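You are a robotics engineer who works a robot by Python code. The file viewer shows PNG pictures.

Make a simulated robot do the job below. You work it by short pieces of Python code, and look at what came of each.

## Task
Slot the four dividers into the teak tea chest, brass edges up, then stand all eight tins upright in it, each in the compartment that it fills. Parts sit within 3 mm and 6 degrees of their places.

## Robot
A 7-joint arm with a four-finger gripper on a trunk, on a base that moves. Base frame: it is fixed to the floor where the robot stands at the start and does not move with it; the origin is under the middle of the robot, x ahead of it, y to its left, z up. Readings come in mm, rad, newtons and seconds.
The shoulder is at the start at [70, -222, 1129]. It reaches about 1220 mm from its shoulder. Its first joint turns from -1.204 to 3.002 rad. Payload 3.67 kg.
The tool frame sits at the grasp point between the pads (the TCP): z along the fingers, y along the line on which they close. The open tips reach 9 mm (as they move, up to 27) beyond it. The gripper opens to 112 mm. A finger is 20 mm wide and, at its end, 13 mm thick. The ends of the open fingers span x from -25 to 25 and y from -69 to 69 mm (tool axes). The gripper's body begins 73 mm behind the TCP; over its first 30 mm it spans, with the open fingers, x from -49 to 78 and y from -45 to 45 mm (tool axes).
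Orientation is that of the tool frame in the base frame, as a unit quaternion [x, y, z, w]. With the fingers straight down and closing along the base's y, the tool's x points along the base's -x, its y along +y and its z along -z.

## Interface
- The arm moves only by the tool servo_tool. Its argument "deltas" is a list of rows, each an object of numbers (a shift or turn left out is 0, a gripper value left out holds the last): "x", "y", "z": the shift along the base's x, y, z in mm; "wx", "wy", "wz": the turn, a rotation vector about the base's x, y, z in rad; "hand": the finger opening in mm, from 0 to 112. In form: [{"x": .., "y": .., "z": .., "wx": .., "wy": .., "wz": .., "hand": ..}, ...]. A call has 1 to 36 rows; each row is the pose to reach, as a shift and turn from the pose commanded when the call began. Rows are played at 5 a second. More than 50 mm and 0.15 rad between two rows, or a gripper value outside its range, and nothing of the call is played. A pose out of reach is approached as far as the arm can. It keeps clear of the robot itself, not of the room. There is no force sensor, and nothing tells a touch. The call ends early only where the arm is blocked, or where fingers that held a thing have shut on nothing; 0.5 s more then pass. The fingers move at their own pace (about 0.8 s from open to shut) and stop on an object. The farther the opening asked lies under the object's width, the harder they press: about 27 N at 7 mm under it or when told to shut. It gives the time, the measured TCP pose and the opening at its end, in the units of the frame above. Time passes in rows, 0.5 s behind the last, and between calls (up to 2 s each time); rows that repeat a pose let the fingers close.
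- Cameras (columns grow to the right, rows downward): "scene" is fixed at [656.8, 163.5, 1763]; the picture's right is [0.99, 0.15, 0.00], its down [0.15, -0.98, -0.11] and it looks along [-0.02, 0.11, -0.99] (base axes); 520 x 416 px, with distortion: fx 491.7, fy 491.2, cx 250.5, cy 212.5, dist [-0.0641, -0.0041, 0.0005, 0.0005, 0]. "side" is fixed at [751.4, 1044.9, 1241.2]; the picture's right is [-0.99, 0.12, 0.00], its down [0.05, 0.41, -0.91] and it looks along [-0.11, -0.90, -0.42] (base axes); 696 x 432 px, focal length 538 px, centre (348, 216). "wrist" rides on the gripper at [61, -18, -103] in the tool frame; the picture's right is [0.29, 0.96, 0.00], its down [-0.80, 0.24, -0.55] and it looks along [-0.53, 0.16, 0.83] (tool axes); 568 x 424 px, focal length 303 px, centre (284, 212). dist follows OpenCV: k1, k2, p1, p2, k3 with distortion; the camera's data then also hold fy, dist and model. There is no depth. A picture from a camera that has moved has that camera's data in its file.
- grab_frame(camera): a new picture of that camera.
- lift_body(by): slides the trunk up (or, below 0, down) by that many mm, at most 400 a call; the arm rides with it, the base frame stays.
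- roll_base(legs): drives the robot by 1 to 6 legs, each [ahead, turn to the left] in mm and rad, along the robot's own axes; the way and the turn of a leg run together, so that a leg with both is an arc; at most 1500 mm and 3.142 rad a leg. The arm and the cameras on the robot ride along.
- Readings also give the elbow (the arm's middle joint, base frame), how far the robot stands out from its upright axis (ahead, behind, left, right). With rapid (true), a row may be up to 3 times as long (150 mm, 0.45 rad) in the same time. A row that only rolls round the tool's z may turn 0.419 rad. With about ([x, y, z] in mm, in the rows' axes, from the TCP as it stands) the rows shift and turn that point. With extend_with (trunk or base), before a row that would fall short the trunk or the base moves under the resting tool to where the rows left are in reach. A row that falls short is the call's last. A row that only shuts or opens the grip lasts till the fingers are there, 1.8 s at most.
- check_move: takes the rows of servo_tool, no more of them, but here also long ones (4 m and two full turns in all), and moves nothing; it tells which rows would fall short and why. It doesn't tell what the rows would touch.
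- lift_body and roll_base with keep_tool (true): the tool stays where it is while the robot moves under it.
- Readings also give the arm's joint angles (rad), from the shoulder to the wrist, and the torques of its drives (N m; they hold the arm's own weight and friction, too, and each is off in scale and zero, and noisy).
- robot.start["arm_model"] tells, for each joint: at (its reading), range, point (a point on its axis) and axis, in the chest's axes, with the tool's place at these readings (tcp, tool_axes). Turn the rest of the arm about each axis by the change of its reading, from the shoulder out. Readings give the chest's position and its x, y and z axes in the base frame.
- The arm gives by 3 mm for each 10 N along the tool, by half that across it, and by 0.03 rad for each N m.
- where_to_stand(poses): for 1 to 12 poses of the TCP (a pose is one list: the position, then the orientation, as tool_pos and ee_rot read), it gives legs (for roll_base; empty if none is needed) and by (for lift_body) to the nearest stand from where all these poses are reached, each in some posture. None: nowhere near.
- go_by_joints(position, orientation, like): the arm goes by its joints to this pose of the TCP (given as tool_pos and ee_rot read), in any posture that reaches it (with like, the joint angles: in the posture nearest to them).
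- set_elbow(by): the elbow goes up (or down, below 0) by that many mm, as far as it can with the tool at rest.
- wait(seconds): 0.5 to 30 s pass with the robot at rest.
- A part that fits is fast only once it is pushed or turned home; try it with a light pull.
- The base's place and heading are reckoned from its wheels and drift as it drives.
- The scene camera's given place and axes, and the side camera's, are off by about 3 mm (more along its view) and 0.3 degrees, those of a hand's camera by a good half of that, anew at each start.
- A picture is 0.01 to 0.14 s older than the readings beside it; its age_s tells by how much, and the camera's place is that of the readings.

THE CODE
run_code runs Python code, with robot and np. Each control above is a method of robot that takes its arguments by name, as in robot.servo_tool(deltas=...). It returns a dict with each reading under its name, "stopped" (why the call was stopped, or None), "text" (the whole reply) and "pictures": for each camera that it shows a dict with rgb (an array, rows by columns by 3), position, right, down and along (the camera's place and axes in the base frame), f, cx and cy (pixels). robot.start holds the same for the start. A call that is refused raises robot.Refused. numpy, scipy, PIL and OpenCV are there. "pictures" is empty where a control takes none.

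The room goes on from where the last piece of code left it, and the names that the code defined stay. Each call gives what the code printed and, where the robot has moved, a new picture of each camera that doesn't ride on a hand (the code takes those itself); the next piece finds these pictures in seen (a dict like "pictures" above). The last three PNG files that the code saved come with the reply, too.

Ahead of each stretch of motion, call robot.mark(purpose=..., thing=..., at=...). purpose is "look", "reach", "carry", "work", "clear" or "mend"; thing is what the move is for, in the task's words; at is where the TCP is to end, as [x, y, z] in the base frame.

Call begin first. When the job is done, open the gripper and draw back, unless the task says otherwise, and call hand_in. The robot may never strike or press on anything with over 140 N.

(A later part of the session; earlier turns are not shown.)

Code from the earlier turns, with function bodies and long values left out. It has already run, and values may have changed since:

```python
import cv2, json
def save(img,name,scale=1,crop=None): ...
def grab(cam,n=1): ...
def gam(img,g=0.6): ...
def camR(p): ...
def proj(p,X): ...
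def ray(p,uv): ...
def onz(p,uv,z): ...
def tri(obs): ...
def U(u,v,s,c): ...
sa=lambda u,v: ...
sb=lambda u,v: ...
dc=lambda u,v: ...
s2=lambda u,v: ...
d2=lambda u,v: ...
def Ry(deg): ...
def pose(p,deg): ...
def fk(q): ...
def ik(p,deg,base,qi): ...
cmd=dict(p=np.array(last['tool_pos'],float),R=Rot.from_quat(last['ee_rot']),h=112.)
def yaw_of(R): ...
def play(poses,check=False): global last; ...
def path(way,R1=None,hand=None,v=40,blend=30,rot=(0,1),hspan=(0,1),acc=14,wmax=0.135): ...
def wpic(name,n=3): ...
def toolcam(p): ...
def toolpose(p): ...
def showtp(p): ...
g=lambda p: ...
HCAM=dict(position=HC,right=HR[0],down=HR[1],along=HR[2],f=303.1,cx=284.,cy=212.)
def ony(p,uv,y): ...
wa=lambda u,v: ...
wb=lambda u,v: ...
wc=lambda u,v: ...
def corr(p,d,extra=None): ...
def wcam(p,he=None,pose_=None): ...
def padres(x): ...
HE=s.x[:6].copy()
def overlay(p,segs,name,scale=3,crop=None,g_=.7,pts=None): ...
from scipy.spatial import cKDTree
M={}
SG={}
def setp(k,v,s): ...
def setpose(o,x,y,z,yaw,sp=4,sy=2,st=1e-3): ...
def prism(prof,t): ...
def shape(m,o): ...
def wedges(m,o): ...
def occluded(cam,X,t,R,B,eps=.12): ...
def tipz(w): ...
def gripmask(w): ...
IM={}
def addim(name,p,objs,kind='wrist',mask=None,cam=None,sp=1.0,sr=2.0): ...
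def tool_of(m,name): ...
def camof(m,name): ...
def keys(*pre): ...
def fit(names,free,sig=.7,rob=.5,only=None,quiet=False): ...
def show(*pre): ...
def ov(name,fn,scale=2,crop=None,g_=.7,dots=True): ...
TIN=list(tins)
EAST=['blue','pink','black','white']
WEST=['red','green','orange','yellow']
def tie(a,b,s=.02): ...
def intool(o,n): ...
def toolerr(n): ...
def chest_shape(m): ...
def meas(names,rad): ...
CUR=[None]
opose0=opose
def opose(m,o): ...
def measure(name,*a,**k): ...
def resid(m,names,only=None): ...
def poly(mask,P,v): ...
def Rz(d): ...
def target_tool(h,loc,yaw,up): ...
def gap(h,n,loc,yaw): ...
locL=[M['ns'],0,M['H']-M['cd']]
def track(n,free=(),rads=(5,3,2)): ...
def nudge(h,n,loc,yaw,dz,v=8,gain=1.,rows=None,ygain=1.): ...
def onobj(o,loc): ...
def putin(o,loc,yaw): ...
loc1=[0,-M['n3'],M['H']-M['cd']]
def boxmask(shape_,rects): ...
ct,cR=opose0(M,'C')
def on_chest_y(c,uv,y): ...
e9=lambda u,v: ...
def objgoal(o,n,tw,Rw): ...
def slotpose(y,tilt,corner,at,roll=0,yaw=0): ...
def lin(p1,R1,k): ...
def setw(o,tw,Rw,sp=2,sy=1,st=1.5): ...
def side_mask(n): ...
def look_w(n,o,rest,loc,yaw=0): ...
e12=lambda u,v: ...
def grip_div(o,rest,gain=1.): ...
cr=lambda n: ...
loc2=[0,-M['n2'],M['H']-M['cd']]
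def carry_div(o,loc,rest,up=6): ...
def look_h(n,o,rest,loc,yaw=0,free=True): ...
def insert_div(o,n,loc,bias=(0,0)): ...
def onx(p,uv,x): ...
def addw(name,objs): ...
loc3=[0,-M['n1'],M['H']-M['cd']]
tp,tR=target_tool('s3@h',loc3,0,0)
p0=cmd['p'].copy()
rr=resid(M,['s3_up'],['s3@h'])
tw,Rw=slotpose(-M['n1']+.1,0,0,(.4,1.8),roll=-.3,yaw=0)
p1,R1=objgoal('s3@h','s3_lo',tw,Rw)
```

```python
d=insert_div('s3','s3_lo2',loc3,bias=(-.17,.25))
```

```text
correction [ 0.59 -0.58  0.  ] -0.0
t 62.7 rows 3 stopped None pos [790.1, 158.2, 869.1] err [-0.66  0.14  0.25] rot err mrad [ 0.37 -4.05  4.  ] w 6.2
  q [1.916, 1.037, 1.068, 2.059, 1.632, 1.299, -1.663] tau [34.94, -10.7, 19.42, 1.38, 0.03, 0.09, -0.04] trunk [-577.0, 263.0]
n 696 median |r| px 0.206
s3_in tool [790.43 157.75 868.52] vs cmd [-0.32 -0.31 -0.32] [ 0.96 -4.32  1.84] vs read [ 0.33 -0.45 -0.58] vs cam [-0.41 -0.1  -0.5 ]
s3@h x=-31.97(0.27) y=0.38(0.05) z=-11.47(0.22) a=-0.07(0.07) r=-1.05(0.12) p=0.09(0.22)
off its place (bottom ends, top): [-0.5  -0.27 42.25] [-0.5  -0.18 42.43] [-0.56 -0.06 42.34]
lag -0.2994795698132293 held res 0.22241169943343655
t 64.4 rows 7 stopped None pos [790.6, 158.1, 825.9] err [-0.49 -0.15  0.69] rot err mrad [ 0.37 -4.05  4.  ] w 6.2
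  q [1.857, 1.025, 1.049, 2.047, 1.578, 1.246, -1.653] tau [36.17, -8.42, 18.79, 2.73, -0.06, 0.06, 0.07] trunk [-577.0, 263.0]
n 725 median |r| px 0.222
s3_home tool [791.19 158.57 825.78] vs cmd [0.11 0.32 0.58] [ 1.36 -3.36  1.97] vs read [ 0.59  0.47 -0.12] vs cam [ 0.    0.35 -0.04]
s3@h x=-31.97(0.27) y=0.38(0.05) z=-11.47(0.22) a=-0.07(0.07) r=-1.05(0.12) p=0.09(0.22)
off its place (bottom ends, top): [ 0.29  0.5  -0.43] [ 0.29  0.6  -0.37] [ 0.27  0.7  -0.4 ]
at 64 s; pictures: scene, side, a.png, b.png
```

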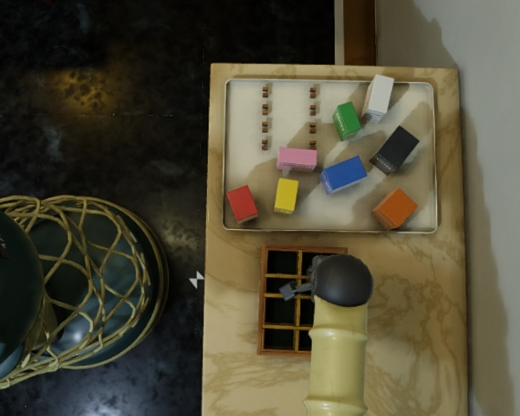

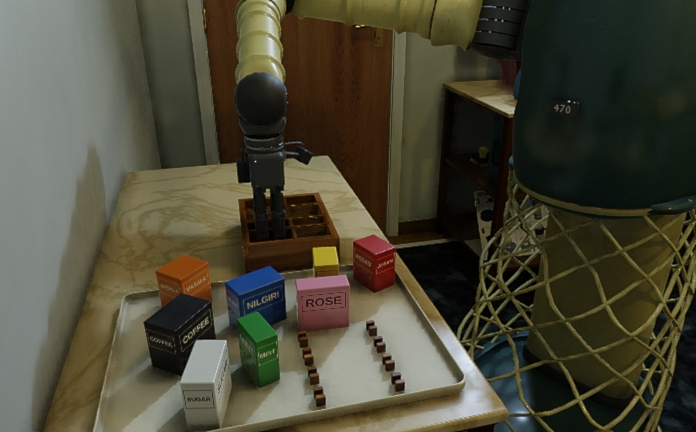

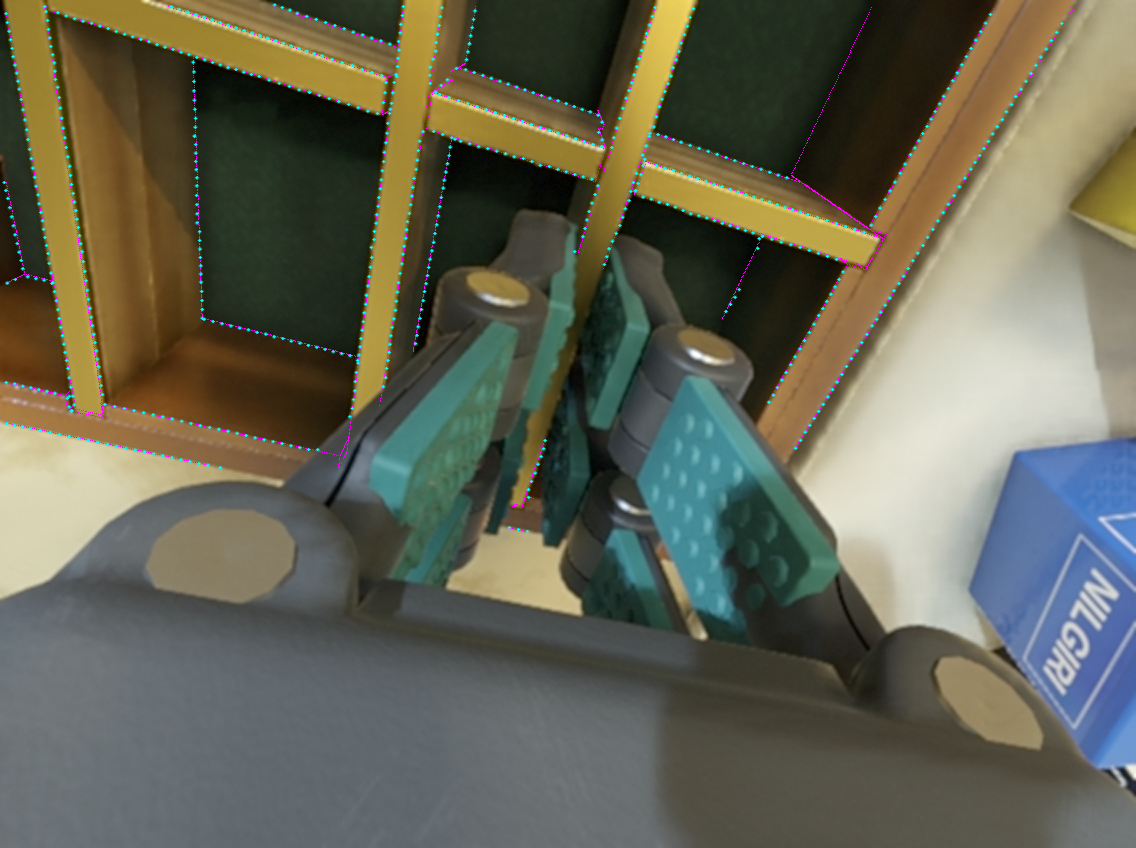

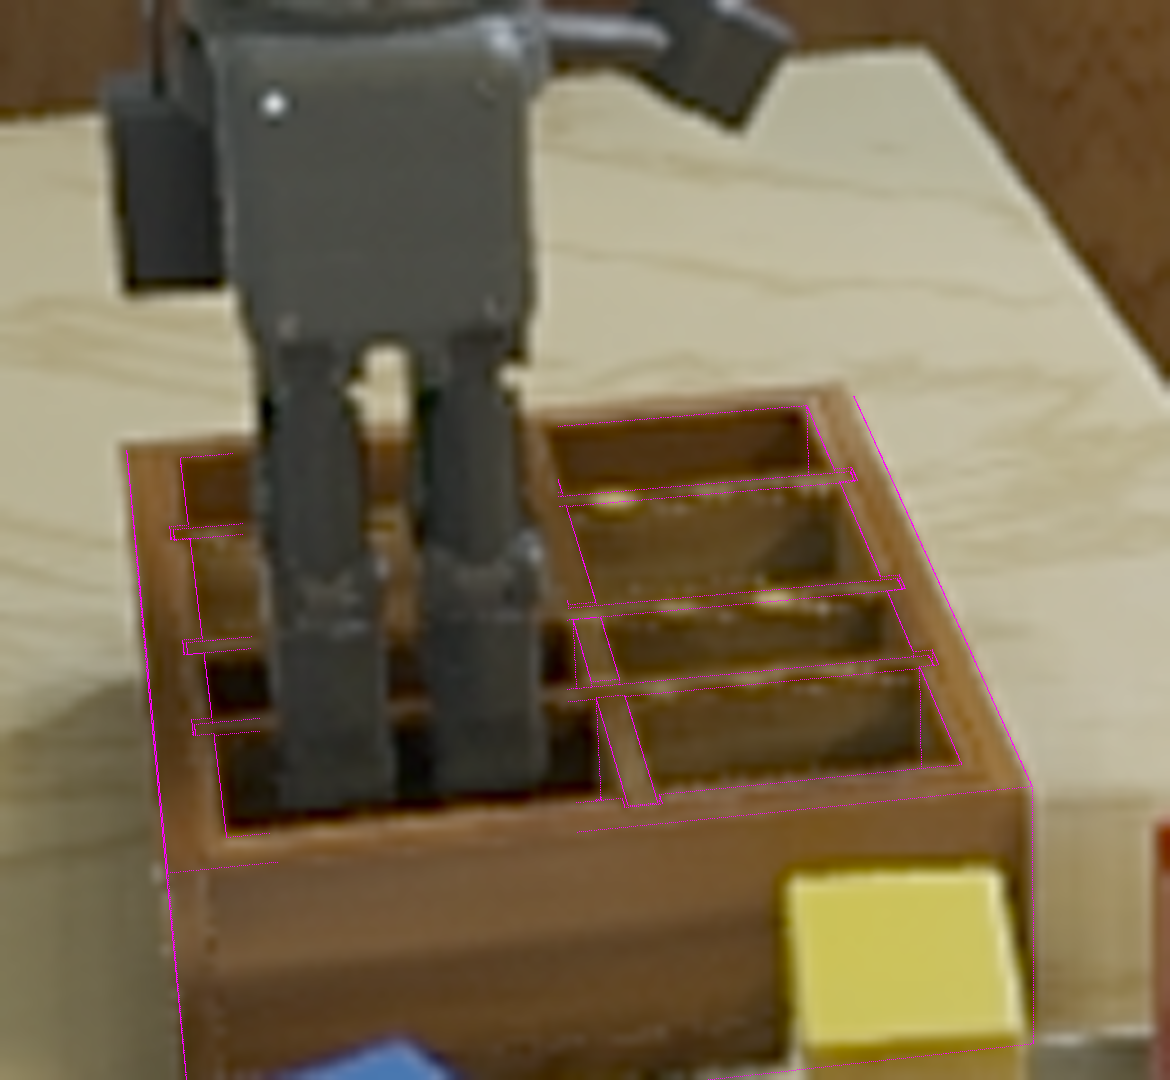

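```python
putin('s3',[.2,-M['n1']+.6,M['H']-M['cd']],0); INC=['C','L@c','s1@c','s2@c','s3@c']
def comp(o):
    ct,cR=opose0(M,'C'); L=lambda k:(opose0(M,k)[0]-ct)@cR; t=M['t']/2
    ys=[M['iy']/2+t,L('s3@c')[1],L('s2@c')[1],L('s1@c')[1],-M['iy']/2-t]; i=(EAST if o in EAST else WEST).index(o)
    y1,y0=ys[i]-t,ys[i+1]+t; xl=L('L@c')[0]-np.radians(M['L@c.a']-M['C.a']+90)*(y0+y1)/2
    x0,x1=(xl+t,M['ix']/2) if o in EAST else (-M['ix']/2,xl-t)
    return np.array([(x0+x1)/2,(y0+y1)/2,M['TH']-M['cd']]),np.array([x1-x0-M[o+'.L'],y1-y0-M[o+'.W']])/2
def rect(c,a,x0,x1,y0,y1,n=40):
    P=np.concatenate([np.linspace(p,q,n) for p,q in zip([(x0,y0),(x1,y0),(x1,y1),(x0,y1)],[(x1,y0),(x1,y1),(x0,y1),(x0,y0)])]); return P@Rz(a)[:2,:2].T+c
order=['pink','white','blue','black','red','orange','yellow','green']
for i,o in enumerate(order):
    psi=M[o+'.a']-(90 if o in EAST else 0); w=(M[o+'.L'] if o in EAST else M[o+'.W'])+14; c=np.array([M[o+'.x'],M[o+'.y']])
    F=np.r_[rect(c,psi,-26,26,w/2,w/2+15),rect(c,psi,-26,26,-w/2-15,-w/2)]
    ds={k:round(float(cKDTree(F).query(rect([M[k+'.x'],M[k+'.y']],M[k+'.a'],-M[k+'.L']/2,M[k+'.L']/2,-M[k+'.W']/2,M[k+'.W']/2))[0].min()),1) for k in order[i+1:]}
    print(o,round(psi,1),round(w),*comp(o),{k:v for k,v in ds.items() if v<30})
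```

```text
pink -86.8 87 [33.11 26.46 25.43] [1.33 1.13] {'blue': 0.5, 'yellow': 23.9}
white -6.1 87 [ 33.29 -73.86  25.43] [1.16 1.34] {'black': 17.6, 'green': 8.4}
blue -60.0 87 [33.03 70.9  25.43] [1.43 1.37] {'black': 13.8}
black -30.5 87 [ 33.2  -21.81  25.43] [1.3  1.34] {'orange': 23.4}
red -60.1 57 [-40.81  70.9   25.43] [1.65 1.38] {'yellow': 12.6}
orange 54.0 64 [-40.64 -21.81  25.43] [1.82 1.34] {}
yellow 87.7 51 [-40.55 -73.86  25.43] [1.9  1.34] {}
green -64.3 44 [-40.73  26.46  25.43] [1.73 1.15] {}
at 64 s; pictures: none, as the robot has not moved
```

```python
setp('tr',1.5,.7)
def redges(m,o,cam):
    t,R=opose(m,o); E=np.array(shape(m,o)[0],float); mid=E.mean(1); ax=E[:,1]-E[:,0]; ax/=np.linalg.norm(ax,axis=1)[:,None]
    sg=np.sign(np.round(mid-[0,0,-m['TH']/2],6)); v=(cam-t)@R-mid; nv=((v*sg)>0).sum(1)
    n=np.cross(ax,v); n/=np.linalg.norm(n,axis=1)[:,None]; n*=np.sign((n*sg).sum(1))[:,None]
    n=np.where((nv==1)[:,None],n,sg/np.sqrt(2))
    return (E+(m['tr']*(n-sg))[:,None,:])@R.T+t, np.where(nv==1,1,.25)
def resid(m,names,only=None):
    out=[np.zeros(0)]; E={}
    for n in names:
        c=camof(m,n); CUR[0]=n
        for o,A in IM[n]['obs'].items():
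            if only is not None and o not in only: continue
            j=A[:,0].astype(int); w=A[:,6]
            if o.split('@')[0] in TIN:
                e,ww=redges(m,o,c['position']); e=e[j]; w=w*ww[j]
            else:
                if o not in E or '@h' in o: E[o]=wedges(m,o)
                e=E[o][j]
            X=e[:,0]+A[:,1:2]*(e[:,1]-e[:,0]); out.append(((proj(c,X)-A[:,2:4])*A[:,4:6]).sum(1)*w)
    return np.concatenate(out)
LEFT=list(TIN); YW={}
def reach_tin(o,psi,depth,zup,margin=14,hspan=(.12,.6),rot=(.1,.85)):
    YW[o]=round((M[o+'.a']-psi)/90)*90; w=M[o+'.L'] if YW[o]%180 else M[o+'.W']
    gp=onobj(o,[0,0,-depth+tipz(w)])-[.6,.9,-.5]; p0=cmd['p'].copy()
    robot.mark(purpose='reach',thing=NAME[o]+' tin',at=[float(v) for v in gp])
    pp=path([[p0[0],p0[1],zup],[gp[0],gp[1],max(zup,900)],gp+[0,0,2.5]],Ry(psi),hand=w+margin,blend=[25,28],rot=rot,hspan=hspan,acc=9); pp+=[(gp,pp[-1][1],None)]
    r=play(pp); n=o+'_pre'; wpic(n); addw(n,LEFT+INC); track(n); track(n,[o+'.x',o+'.y',o+'.a'],(3,2)); show(o); ov(n,'a.png',2); return intool(o,n)
NAME=dict(pink='rose',white='sugar',blue='nilgiri',black='coffee',red='assam',orange='masala',yellow='lemon',green='mint')
robot.mark(purpose='clear',thing='short divider',at=[791,158,870])
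r=play([(cmd['p']+[0,0,1],cmd['R'],20)])
for o in TIN:
    for k,s in (('x',.6),('y',.6),('a',.6)): SG[o+'.'+k]=(M[o+'.'+k],s)
d,e=reach_tin('pink',3.2,18,895)
S7=grab('scene',6); D7=grab('side',6)
```

```text
t 65.0 rows 1 stopped None pos [790.1, 158.0, 826.0] err [-0.99 -0.25 -0.21] rot err mrad [ 0.37 -4.05  4.  ] w 19.9
  q [1.859, 1.025, 1.049, 2.047, 1.58, 1.246, -1.655] tau [35.68, -9.01, 18.89, 1.6, 0.01, 0.14, 0.02] trunk [-577.0, 263.0]
t 68.2 rows 14 stopped None pos [715.0, 383.0, 841.4] err [-0.01 -0.58 -2.25] rot err mrad [ 0.    0.   -3.86] w 44.1
  q [1.803, 0.567, 1.145, 1.845, 1.688, 1.232, -1.377] tau [45.04, -3.3, 19.55, -0.15, -0.07, 0.13, 0.08] trunk [-577.0, 263.0]
n 175 median |r| px 0.319
pink_pre tool [715.48 383.34 841.05] vs cmd [ 0.48 -0.24 -2.61] [ 2.3   3.89 -4.09] vs read [ 0.48  0.34 -0.35] vs cam [-0.17  0.64 -1.75]
n 177 median |r| px 0.24
pink_pre tool [715.62 383.71 841.23] vs cmd [ 0.61  0.12 -2.42] [ 1.88  3.63 -4.67] vs read [ 0.62  0.71 -0.17] vs cam [-0.03  1.01 -1.57]
pink x=715.83(0.15) y=384.91(0.32) z=834.16(0.79) a=3.46(0.21) L=73.03(0.22) W=29.69(0.26)
pink in tool [-0.3   1.18  7.08] yaw,pitch,roll [ 0.53 -0.2  -0.12]
at 68 s; pictures: scene, side, a.png
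```

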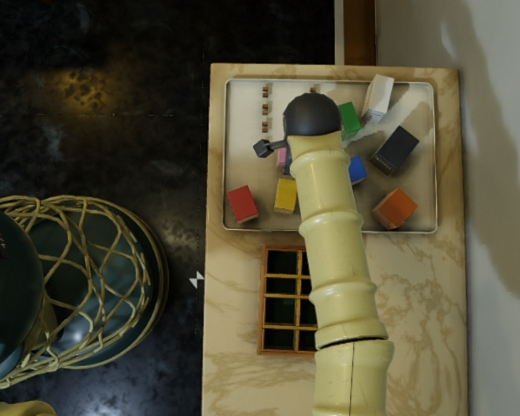

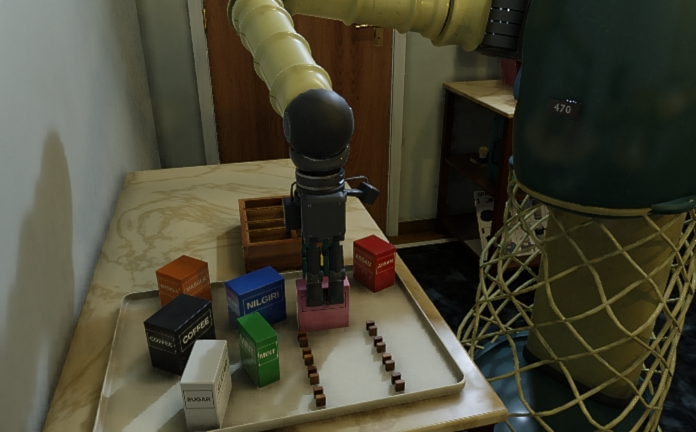

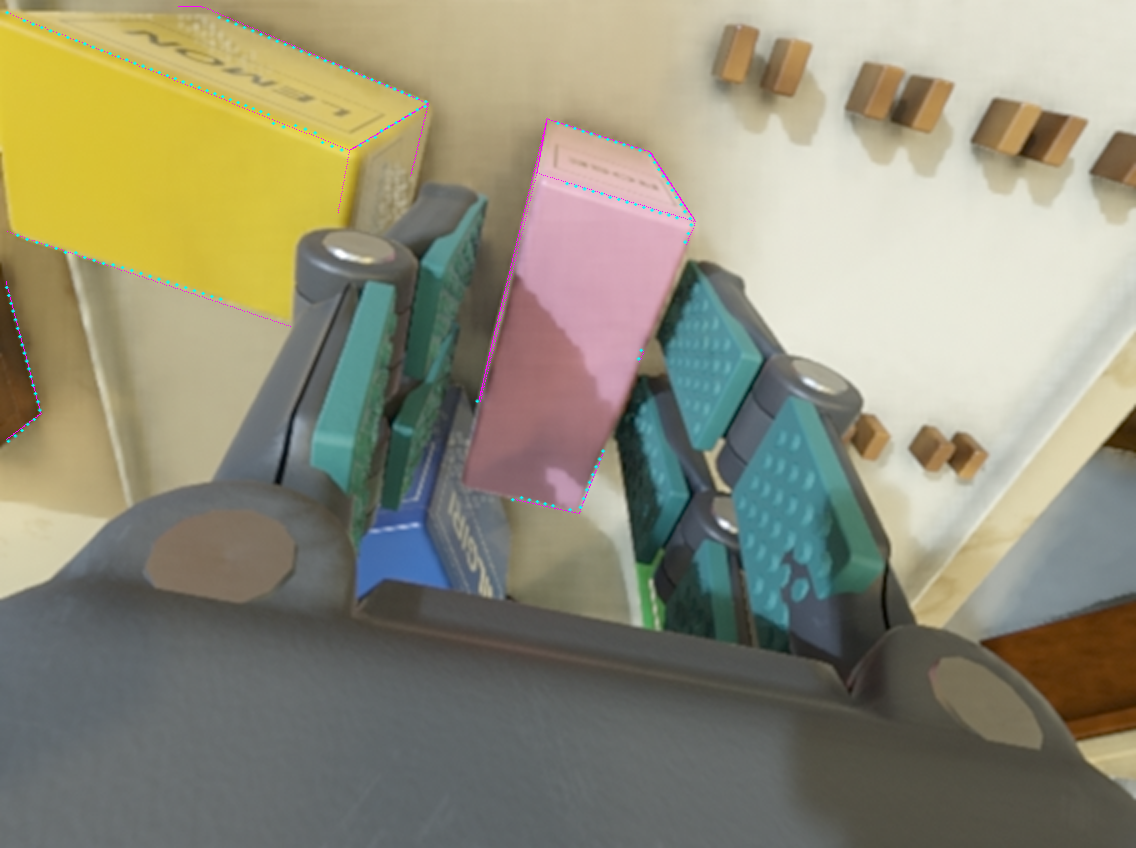

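```python
def gripmask(w):
    c=corr(HCAM,HE); m=np.zeros((424,568),np.uint8)
    cv2.fillPoly(m,[(np.array([(0,590),(60,565),(110,505),(200,475),(300,485),(350,530),(365,578),(840,660),(870,625),(950,622),(1030,670),(1075,750),(1136,800),(1136,848),(0,848)])/2).astype(np.int32)],1)
    tz=tipz(w)
    for s in (-1,1):
        for xs in ((4.5,25.5),(-25.5,-4.5)):
            jy,jz=w/2+12,tz-51
            circ=[(jy+8.5*np.cos(a),jz+8.5*np.sin(a)) for a in np.linspace(0,6.28,12)]
            a=np.array([jy,jz]); b=np.array([27.,-77]); u=(b-a)/np.linalg.norm(b-a); nn=np.array([-u[1],u[0]])
            link=[a+7*u-10.5*nn,a+7*u+7*nn,b+8*nn,b-10*u-10.5*nn]
            for prof,e in (([(w/2,tz),(w/2+13.5,tz),(w/2+15,tz-45),(w/2+1,tz-45)],0),(circ,1.),(link,0)):
                X=np.array([(x,s*y,z) for x in (xs[0]-e,xs[1]+e) for y,z in prof])
                cv2.fillConvexPoly(m,cv2.convexHull(np.round(proj(c,X)).astype(np.int32)),1)
    return cv2.dilate(m,np.ones((7,7),np.uint8))>0
def grip_tin(o):
    d,e=intool(o,o+'_pre'); w=M[o+'.L'] if YW[o]%180 else M[o+'.W']
    pg=cmd['p']+cmd['R'].apply([0,(d[1]-.2)*.6 if abs(d[1]-.2)>1.3 else 0,0])
    r=play([(pg,cmd['R'],w-9)]*(1 if np.allclose(pg,cmd['p']) else 2))
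    n=o+'_grip'; wpic(n); LEFT.remove(o); h=o+'@h'
    setpose(h,-d[0],.2,-d[2],YW[o],sp=1.,sy=.2,st=.4); SG[h+'.y']=(.2,.3)
    addw(n,[h]+LEFT+INC); track(n,[h],(4,3,2)); show(h); ov(n,'c.png',2); print('width',r['width'],'model',w)
    return abs(r['width']-w)<4
def carry_tin(o,up=6):
    h=o+'@h'; loc,cl=comp(o); tp,tR=target_tool(h,loc,0,M['cd']+up); psi=M['C.a']-YW[o]
    ct,cR=opose0(M,'C'); ht,hR=opose0(M,h); tp=ct+cR@np.r_[loc[:2],up]-Rz(psi)@(ht+hR@[0,0,-M['TH']])
    robot.mark(purpose='carry',thing=NAME[o]+' tin',at=[float(tp[0]),float(tp[1]),float(tp[2]-M['cd']-up)])
    p0=cmd['p']; zc=840+M['TH']-M[h+'.z']+20
    pp=path([[p0[0],p0[1],zc],[tp[0],tp[1],zc+3],tp+[0,0,2.5]],Ry(psi),blend=[24,22],rot=(.2,.8),acc=9); pp+=[(tp,pp[-1][1],None)]
    r=play(pp); print('clearance',cl); return look_t(o+'_lo',o)
def look_t(n,o,free=True):
    h=o+'@h'; wpic(n); objs=[h]+INC+LEFT; addw(n,objs); track(n)
    addim('Dn',grab('side',6),objs,'fixed',mask=side_mask(n),cam='side'); IM['Dn']['tool']=n
    if free:
        for rad in (3,2):
            meas([n,'Dn'],rad); fit([n],keys(h,n),rob=rad/4,quiet=True,only=[h]+INC)
        show(h)
    else: meas(['Dn'],2)
    rr=resid(M,[n],[h]); print('held fit',len(rr),np.median(abs(rr)))
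    ov(n,'a.png',2); ov('Dn','b.png',8,(225,140,355,280),g_=.55,dots=False); return gap(h,n,comp(o)[0],0)
if grip_tin('pink'): d=carry_tin('pink')
```

```text
pink in tool [-0.3   1.18  7.08] yaw,pitch,roll [ 0.53 -0.2  -0.12]
t 68.8 rows 1 stopped None pos [716.5, 382.1, 843.5] err [ 1.49 -1.48 -0.15] rot err mrad [-0.06  2.   -3.86] w 29.8
  q [1.805, 0.567, 1.145, 1.845, 1.688, 1.234, -1.377] tau [45.28, -3.75, 19.41, -0.48, -0.05, 0.28, 0.0] trunk [-577.0, 263.0]
n 196 median |r| px 0.333
pink_grip tool [716.19 381.28 840.2 ] vs cmd [ 1.18 -2.3  -3.45] [ 3.67  4.78 -2.82] vs read [-0.31 -0.82 -3.3 ] vs cam [ 0.11 -1.87 -3.45]
pink@h x=0.21(0.22) y=-0.17(0.13) z=-7.72(0.25) a=0.04(0.15) r=0.31(0.25) p=-0.11(0.21)
width 29.8 model 29.691296574355214
t 72.2 rows 15 stopped None pos [793.6, 140.2, 899.5] err [0.14 0.18 0.08] rot err mrad [-1.81 -4.09 -2.1 ] w 29.8
  q [1.96, 1.073, 1.086, 2.075, 1.662, 1.363, -1.682] tau [33.78, -12.29, 19.61, 0.19, -0.04, 0.08, 0.0] trunk [-577.0, 263.0]
clearance [1.33 1.13]
n 776 median |r| px 0.247
pink_lo tool [793.16 140.52 899.17] vs cmd [-0.31  0.5  -0.25] [ 0.69 -5.32 -3.88] vs read [-0.44  0.32 -0.33] vs cam [-0.74  0.55 -0.55]
pink@h x=-0.15(0.19) y=-0.14(0.15) z=-7.20(0.22) a=-0.11(0.16) r=-0.08(0.28) p=-0.11(0.17)
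held fit 59 0.19988539588534532
off its place (bottom ends, top): [-0.23  0.32 51.52] [-0.02  0.32 51.45] [-0.03 -0.19 51.94] [-0.24 -0.19 52.01] [-0.6   0.24 51.73]
at 72 s; pictures: scene, side, c.png, a.png, b.png
```

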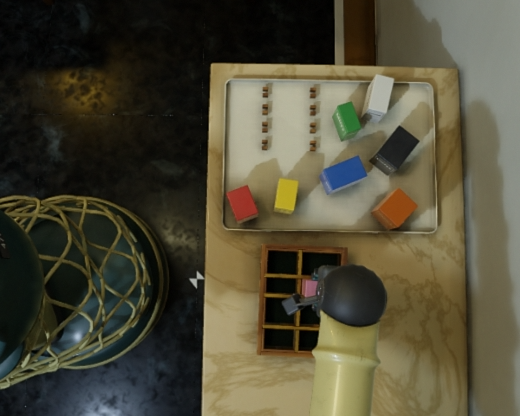

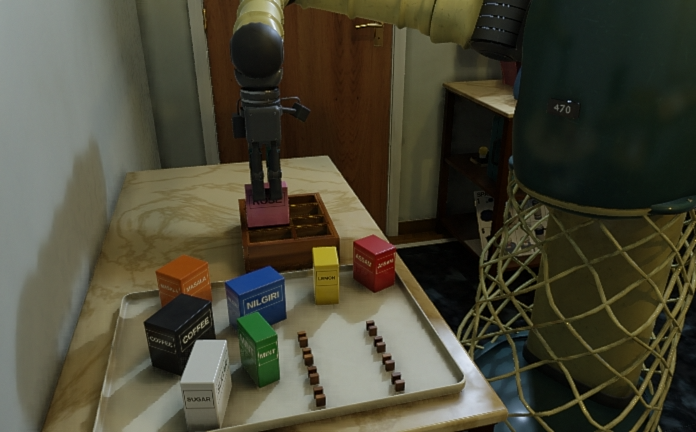

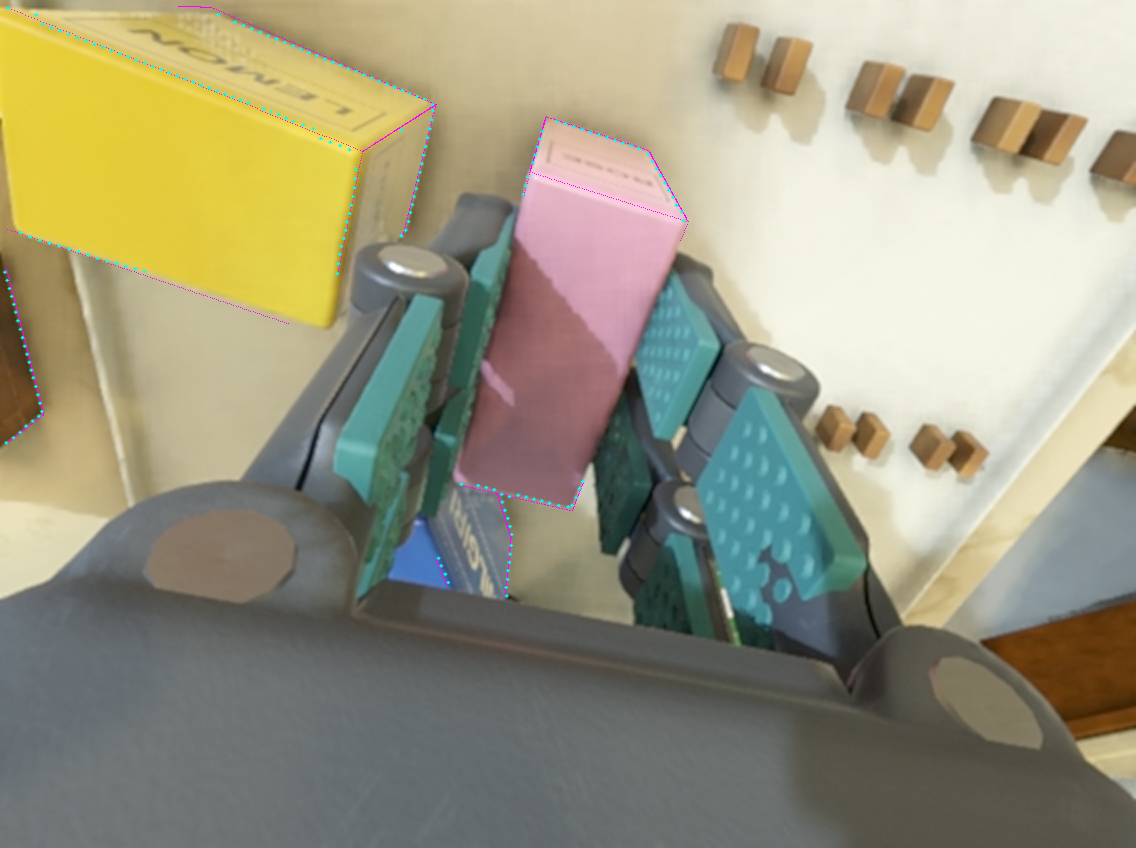

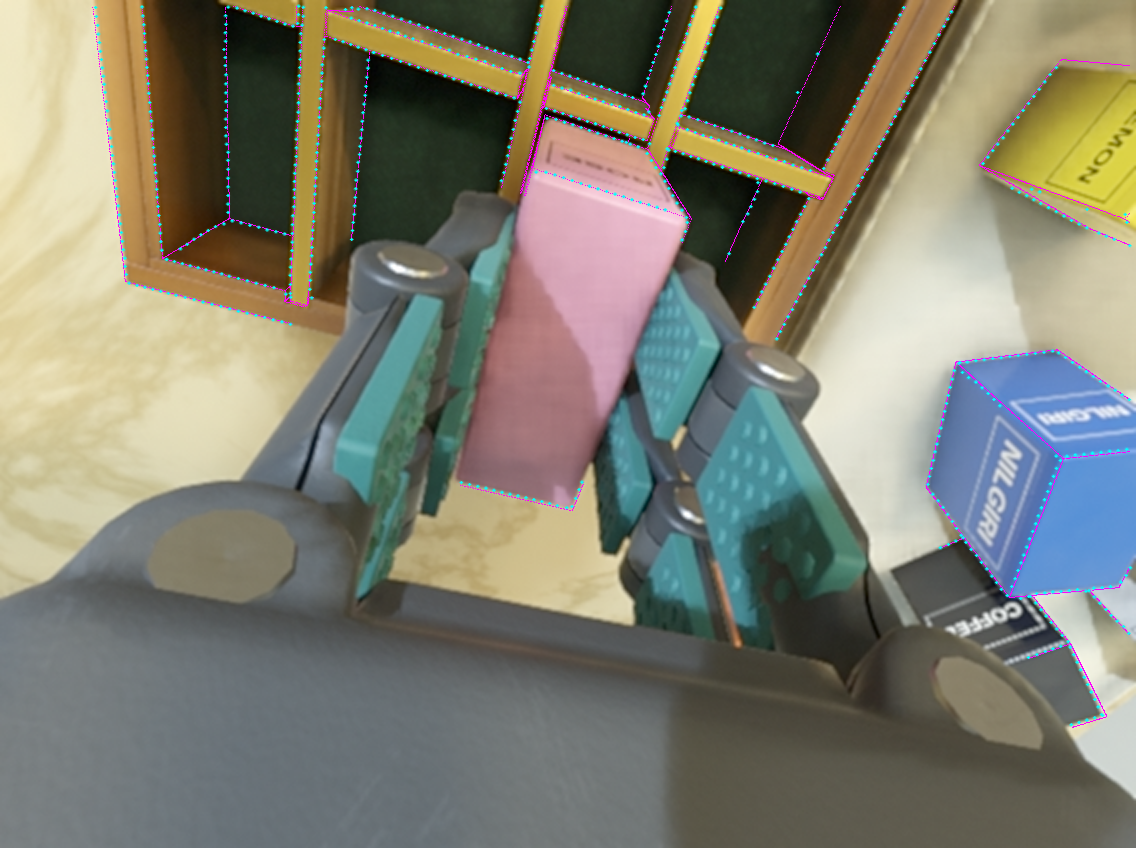

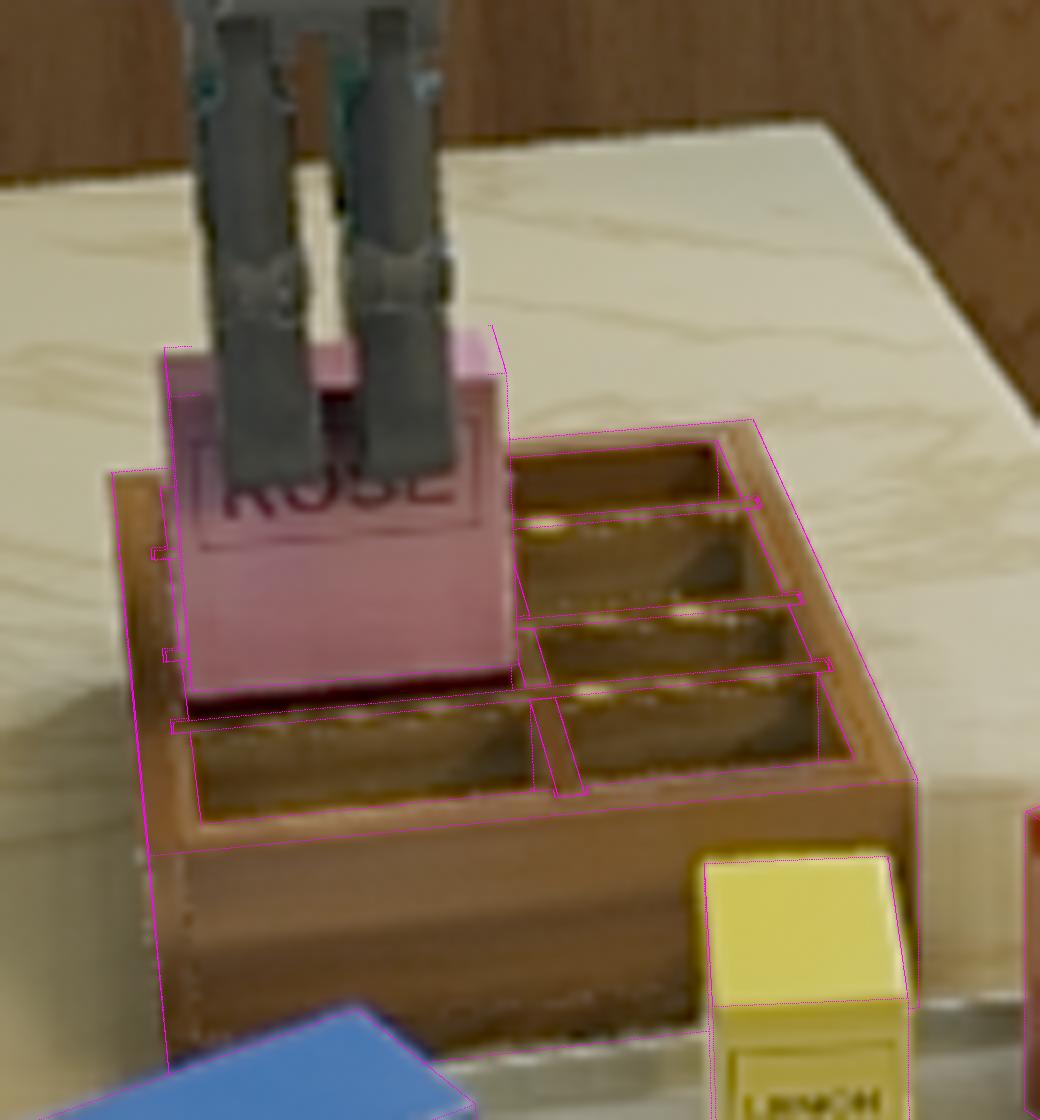

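```python
def insert_tin(o,n,gain=.7,bias=(0,0),stop=-.6,ygain=.5):
    h=o+'@h'; loc=comp(o)[0]; d=gap(h,n,loc,0); dz=d[:4,2].max()-M['cd']+3.5
    rows=nudge(h,n,loc,0,dz,gain=gain,ygain=ygain,rows=3); rows=[(p+[bias[0],bias[1],0],R,g) for p,R,g in rows]
    lag0=tool_of(M,n)[0][2]-cmd['p'][2]
    r=play(rows); d=look_t(o+'_in',o,free=False)
    lag=tool_of(M,o+'_in')[0][2]-cmd['p'][2]; res=np.median(abs(resid(M,[o+'_in'],[h]))); print('lag',lag0,lag,'held res',res)
    if d[:4,2].max()<M['cd']-2.2 and res<.45:
        dv=np.array([0,0,-d[4,2]+stop])-cR@np.r_[(d[:4,:2].mean(0)*.7+d[4,:2]*.3)*.7,0]
        r=play(path([cmd['p']+dv],v=11,acc=4)); d=look_t(o+'_home',o,free=False)
    return d
d=insert_tin('pink','pink_lo',gain=0)
```

```text
off its place (bottom ends, top): [-0.23  0.32 51.52] [-0.02  0.32 51.45] [-0.03 -0.19 51.94] [-0.24 -0.19 52.01] [-0.6   0.24 51.73]
correction [ 0. -0.  0.] 0.2000035530926804
t 73.1 rows 3 stopped None pos [794.5, 141.3, 889.5] err [1.04 1.28 0.01] rot err mrad [ 2.09 -1.9   2.4 ] w 29.8
  q [1.95, 1.072, 1.079, 2.073, 1.651, 1.347, -1.689] tau [34.57, -11.84, 19.46, 0.92, 0.02, 0.2, 0.0] trunk [-577.0, 263.0]
n 761 median |r| px 0.26
pink_in tool [793.58 140.63 889.33] vs cmd [ 0.12  0.61 -0.15] [ 1.91 -3.46  1.19] vs read [-0.92 -0.67 -0.17] vs cam [-0.84  0.23 -0.62]
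held fit 47 0.23306899496020558
off its place (bottom ends, top): [ 0.14  0.16 41.8 ] [ 0.06  0.16 41.81] [ 0.06  0.36 42.21] [ 0.14  0.36 42.21] [-0.3   0.25 42.01]
lag -0.36185711540133525 -0.15366426798084376 held res 0.23306899496020558
t 74.8 rows 7 stopped None pos [792.7, 140.3, 849.6] err [-0.79  0.46  2.72] rot err mrad [-3.8  -4.19  4.4 ] w 29.8
  q [1.888, 1.063, 1.063, 2.066, 1.595, 1.302, -1.679] tau [33.63, -11.2, 17.4, 1.57, 0.22, -0.14, 0.06] trunk [-577.0, 263.0]
n 728 median |r| px 0.242
pink_home tool [793.32 140.38 849.27] vs cmd [-0.18  0.54  2.39] [-1.2  -4.53  3.42] vs read [ 0.62  0.08 -0.33] vs cam [-0.28  0.27  0.35]
held fit 34 0.16906395579265607
off its place (bottom ends, top): [-0.05 -0.4   1.76] [-0.2  -0.4   1.67] [-0.2  -0.03  2.13] [-0.05 -0.03  2.22] [-0.58  0.    1.94]
at 75 s; pictures: scene, side, a.png, b.png
```

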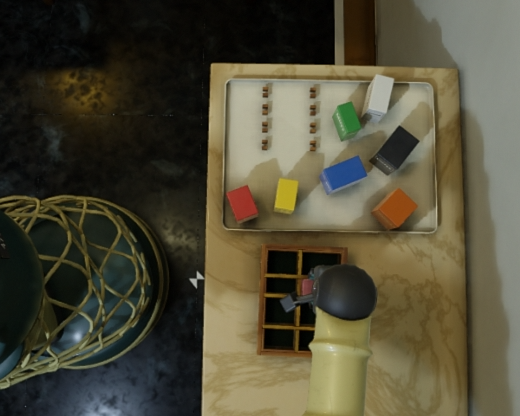

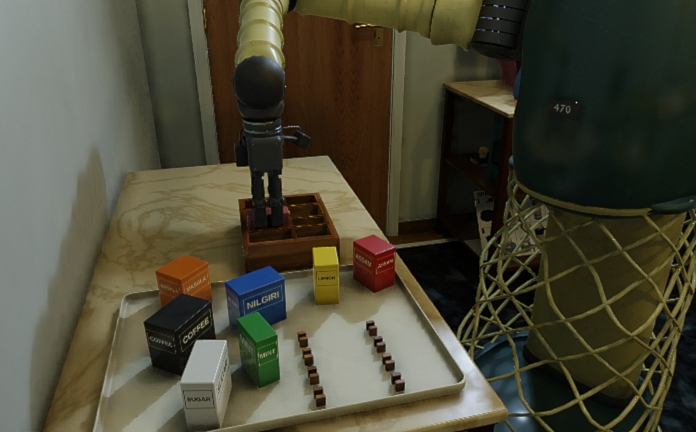

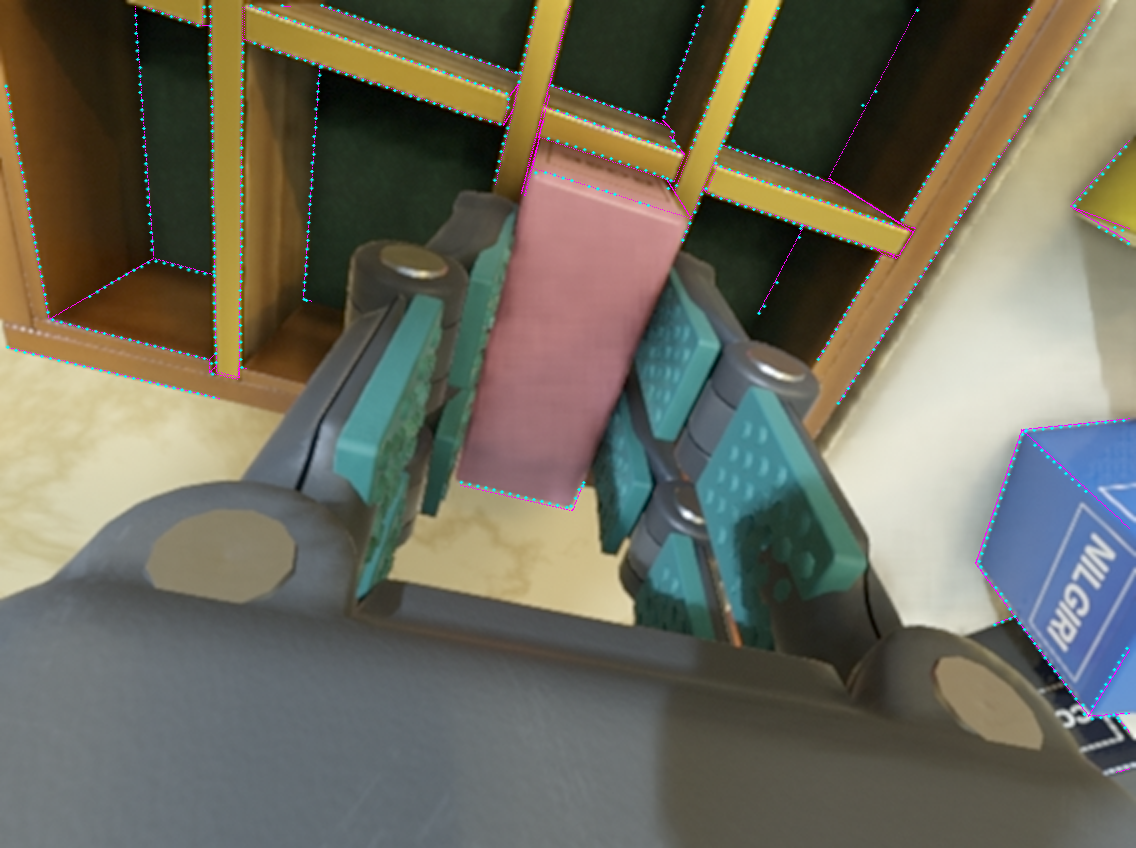

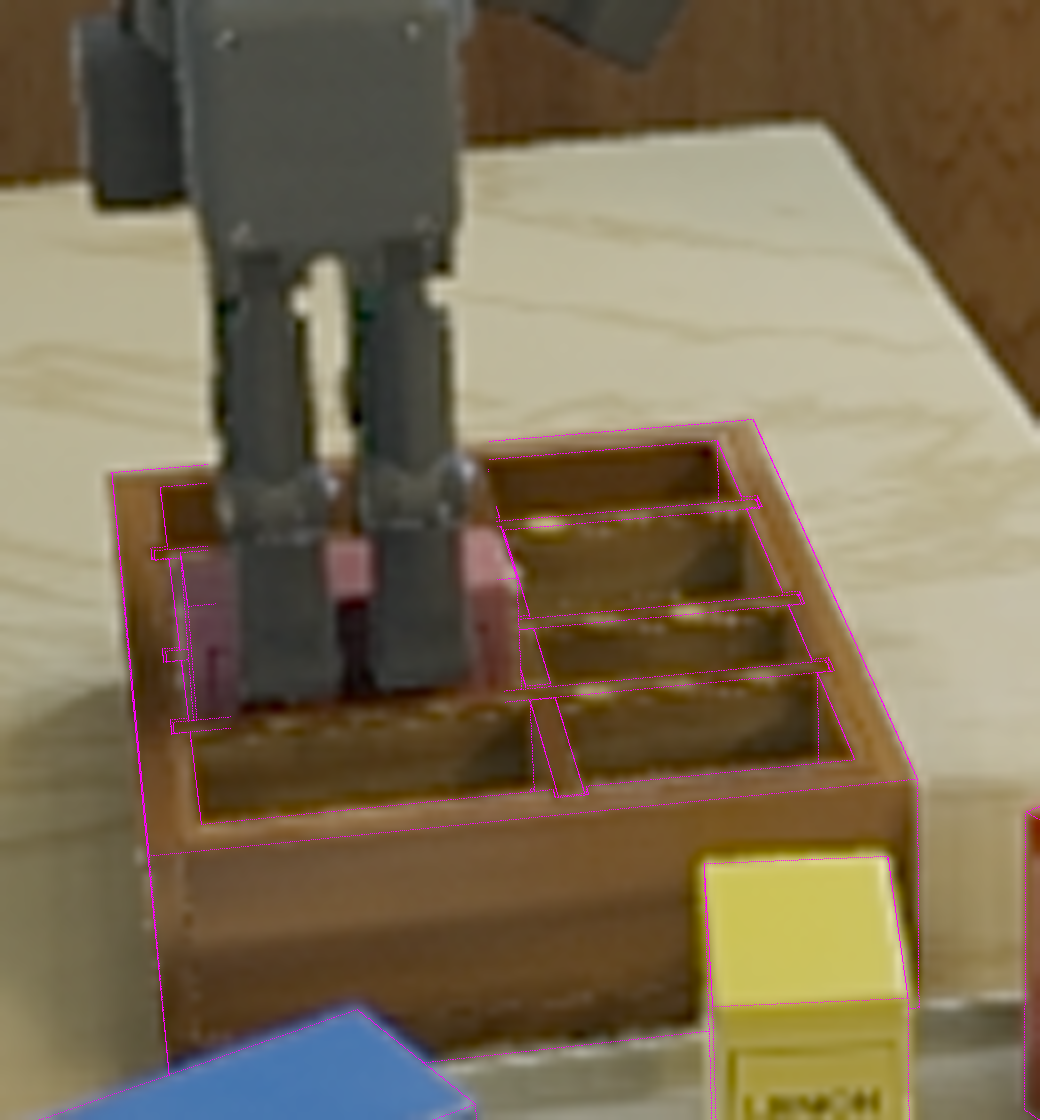

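```python
for o in TIN:
    for k,s in (('x',2),('y',2),('a',2)): SG[o+'.'+k]=(M[o+'.'+k],s)
wn=['L_above','L_hi','L_lo','L_home','s1_lo','s1_pre','s2_pre','s2_up','s3_ab','pink_pre','pink_grip','pink_lo','pink_home']
addw('s1_lo',['C','L@c']+TIN); IM['s1_lo']['mask']=poly(IM['s1_lo']['mask'],[(610,0),(700,0),(540,560),(460,560)],1)
addw('pink_pre',TIN+['C'])
names=['S0','D0']+wn
SG['pink@h.z']=(M['pink@h.z'],2)
for rad in (3,2):
    meas(names,rad); fit(names,keys('TH','tr',*TIN,'pink@h','scene','side','he','C',*wn),rob=.5)
show('TH','tr',*TIN,'pink@h','he','C')
for n in ('pink_pre','pink_grip','pink_lo','pink_home'): toolerr(n)
gap('pink@h','pink_home',comp('pink')[0],0)
ov('pink_grip','a.png',2); ov('s2_pre','b.png',2)
```

```text
n 8094 median |r| px 0.193
n 7864 median |r| px 0.183
TH TH=71.81(0.16)
tr tr=1.85(0.23)
red x=622.83(0.26) y=278.47(0.36) z=834.99(0.13) a=-60.58(0.80) L=58.08(0.19) W=43.45(0.23)
white x=862.79(0.21) y=533.95(0.36) z=834.99(0.13) a=83.66(0.29) L=74.14(0.20) W=37.10(0.15)
black x=907.58(0.18) y=430.98(0.23) z=834.99(0.13) a=59.21(0.29) L=74.08(0.19) W=50.25(0.27)
blue x=811.36(0.10) y=365.55(0.09) z=834.99(0.13) a=30.46(0.16) L=74.13(0.17) W=43.46(0.21)
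orange x=920.86(0.22) y=312.84(0.18) z=834.98(0.13) a=53.84(0.41) L=58.08(0.21) W=50.25(0.28)
green x=805.78(0.19) y=477.11(0.17) z=834.99(0.13) a=-63.87(0.44) L=58.04(0.21) W=30.27(0.16)
pink x=716.19(0.09) y=384.35(0.06) z=834.99(0.13) a=3.18(0.08) L=74.25(0.16) W=30.30(0.13)
yellow x=705.04(0.09) y=308.09(0.10) z=834.98(0.13) a=89.03(0.13) L=58.14(0.19) W=37.09(0.13)
pink@h x=0.55(0.20) y=0.11(0.13) z=-8.88(0.29) a=-0.21(0.13) r=0.05(0.24) p=-0.38(0.16)
he 0=-1.85(0.09) 1=2.35(0.07) 2=-0.83(0.18) 3=-1.94(0.50) 4=-0.53(0.59) 5=-0.80(0.40)
C x=763.42(0.06) y=110.97(0.04) z=814.66(0.09) a=5.37(0.03)
pink_pre tool [715.16 382.87 842.69] vs cmd [ 0.16 -0.71 -0.97] [ 0.43  2.45 -3.58] vs read [ 0.16 -0.13  1.29] vs cam [-0.49  0.17 -0.11]
pink_grip tool [715.94 382.17 841.33] vs cmd [ 0.94 -1.41 -2.32] [ 2.82  4.22 -3.44] vs read [-0.56  0.07 -2.17] vs cam [-0.13 -0.98 -2.32]
pink_lo tool [793.14 140.29 899.55] vs cmd [-0.33  0.26  0.13] [ 1.17 -5.33 -3.37] vs read [-0.46  0.09  0.05] vs cam [-0.76  0.32 -0.18]
pink_home tool [793.29 140.33 849.61] vs cmd [-0.2   0.49  2.73] [-1.61 -4.75  3.97] vs read [0.59 0.03 0.01] vs cam [-0.31  0.22  0.69]
off its place (bottom ends, top): [ 0.88 -0.01 -0.56] [ 0.82 -0.01 -0.59] [0.81 0.15 0.24] [0.88 0.15 0.28] [ 0.04  0.15 -0.16]
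at 75 s; pictures: a.png, b.png
```

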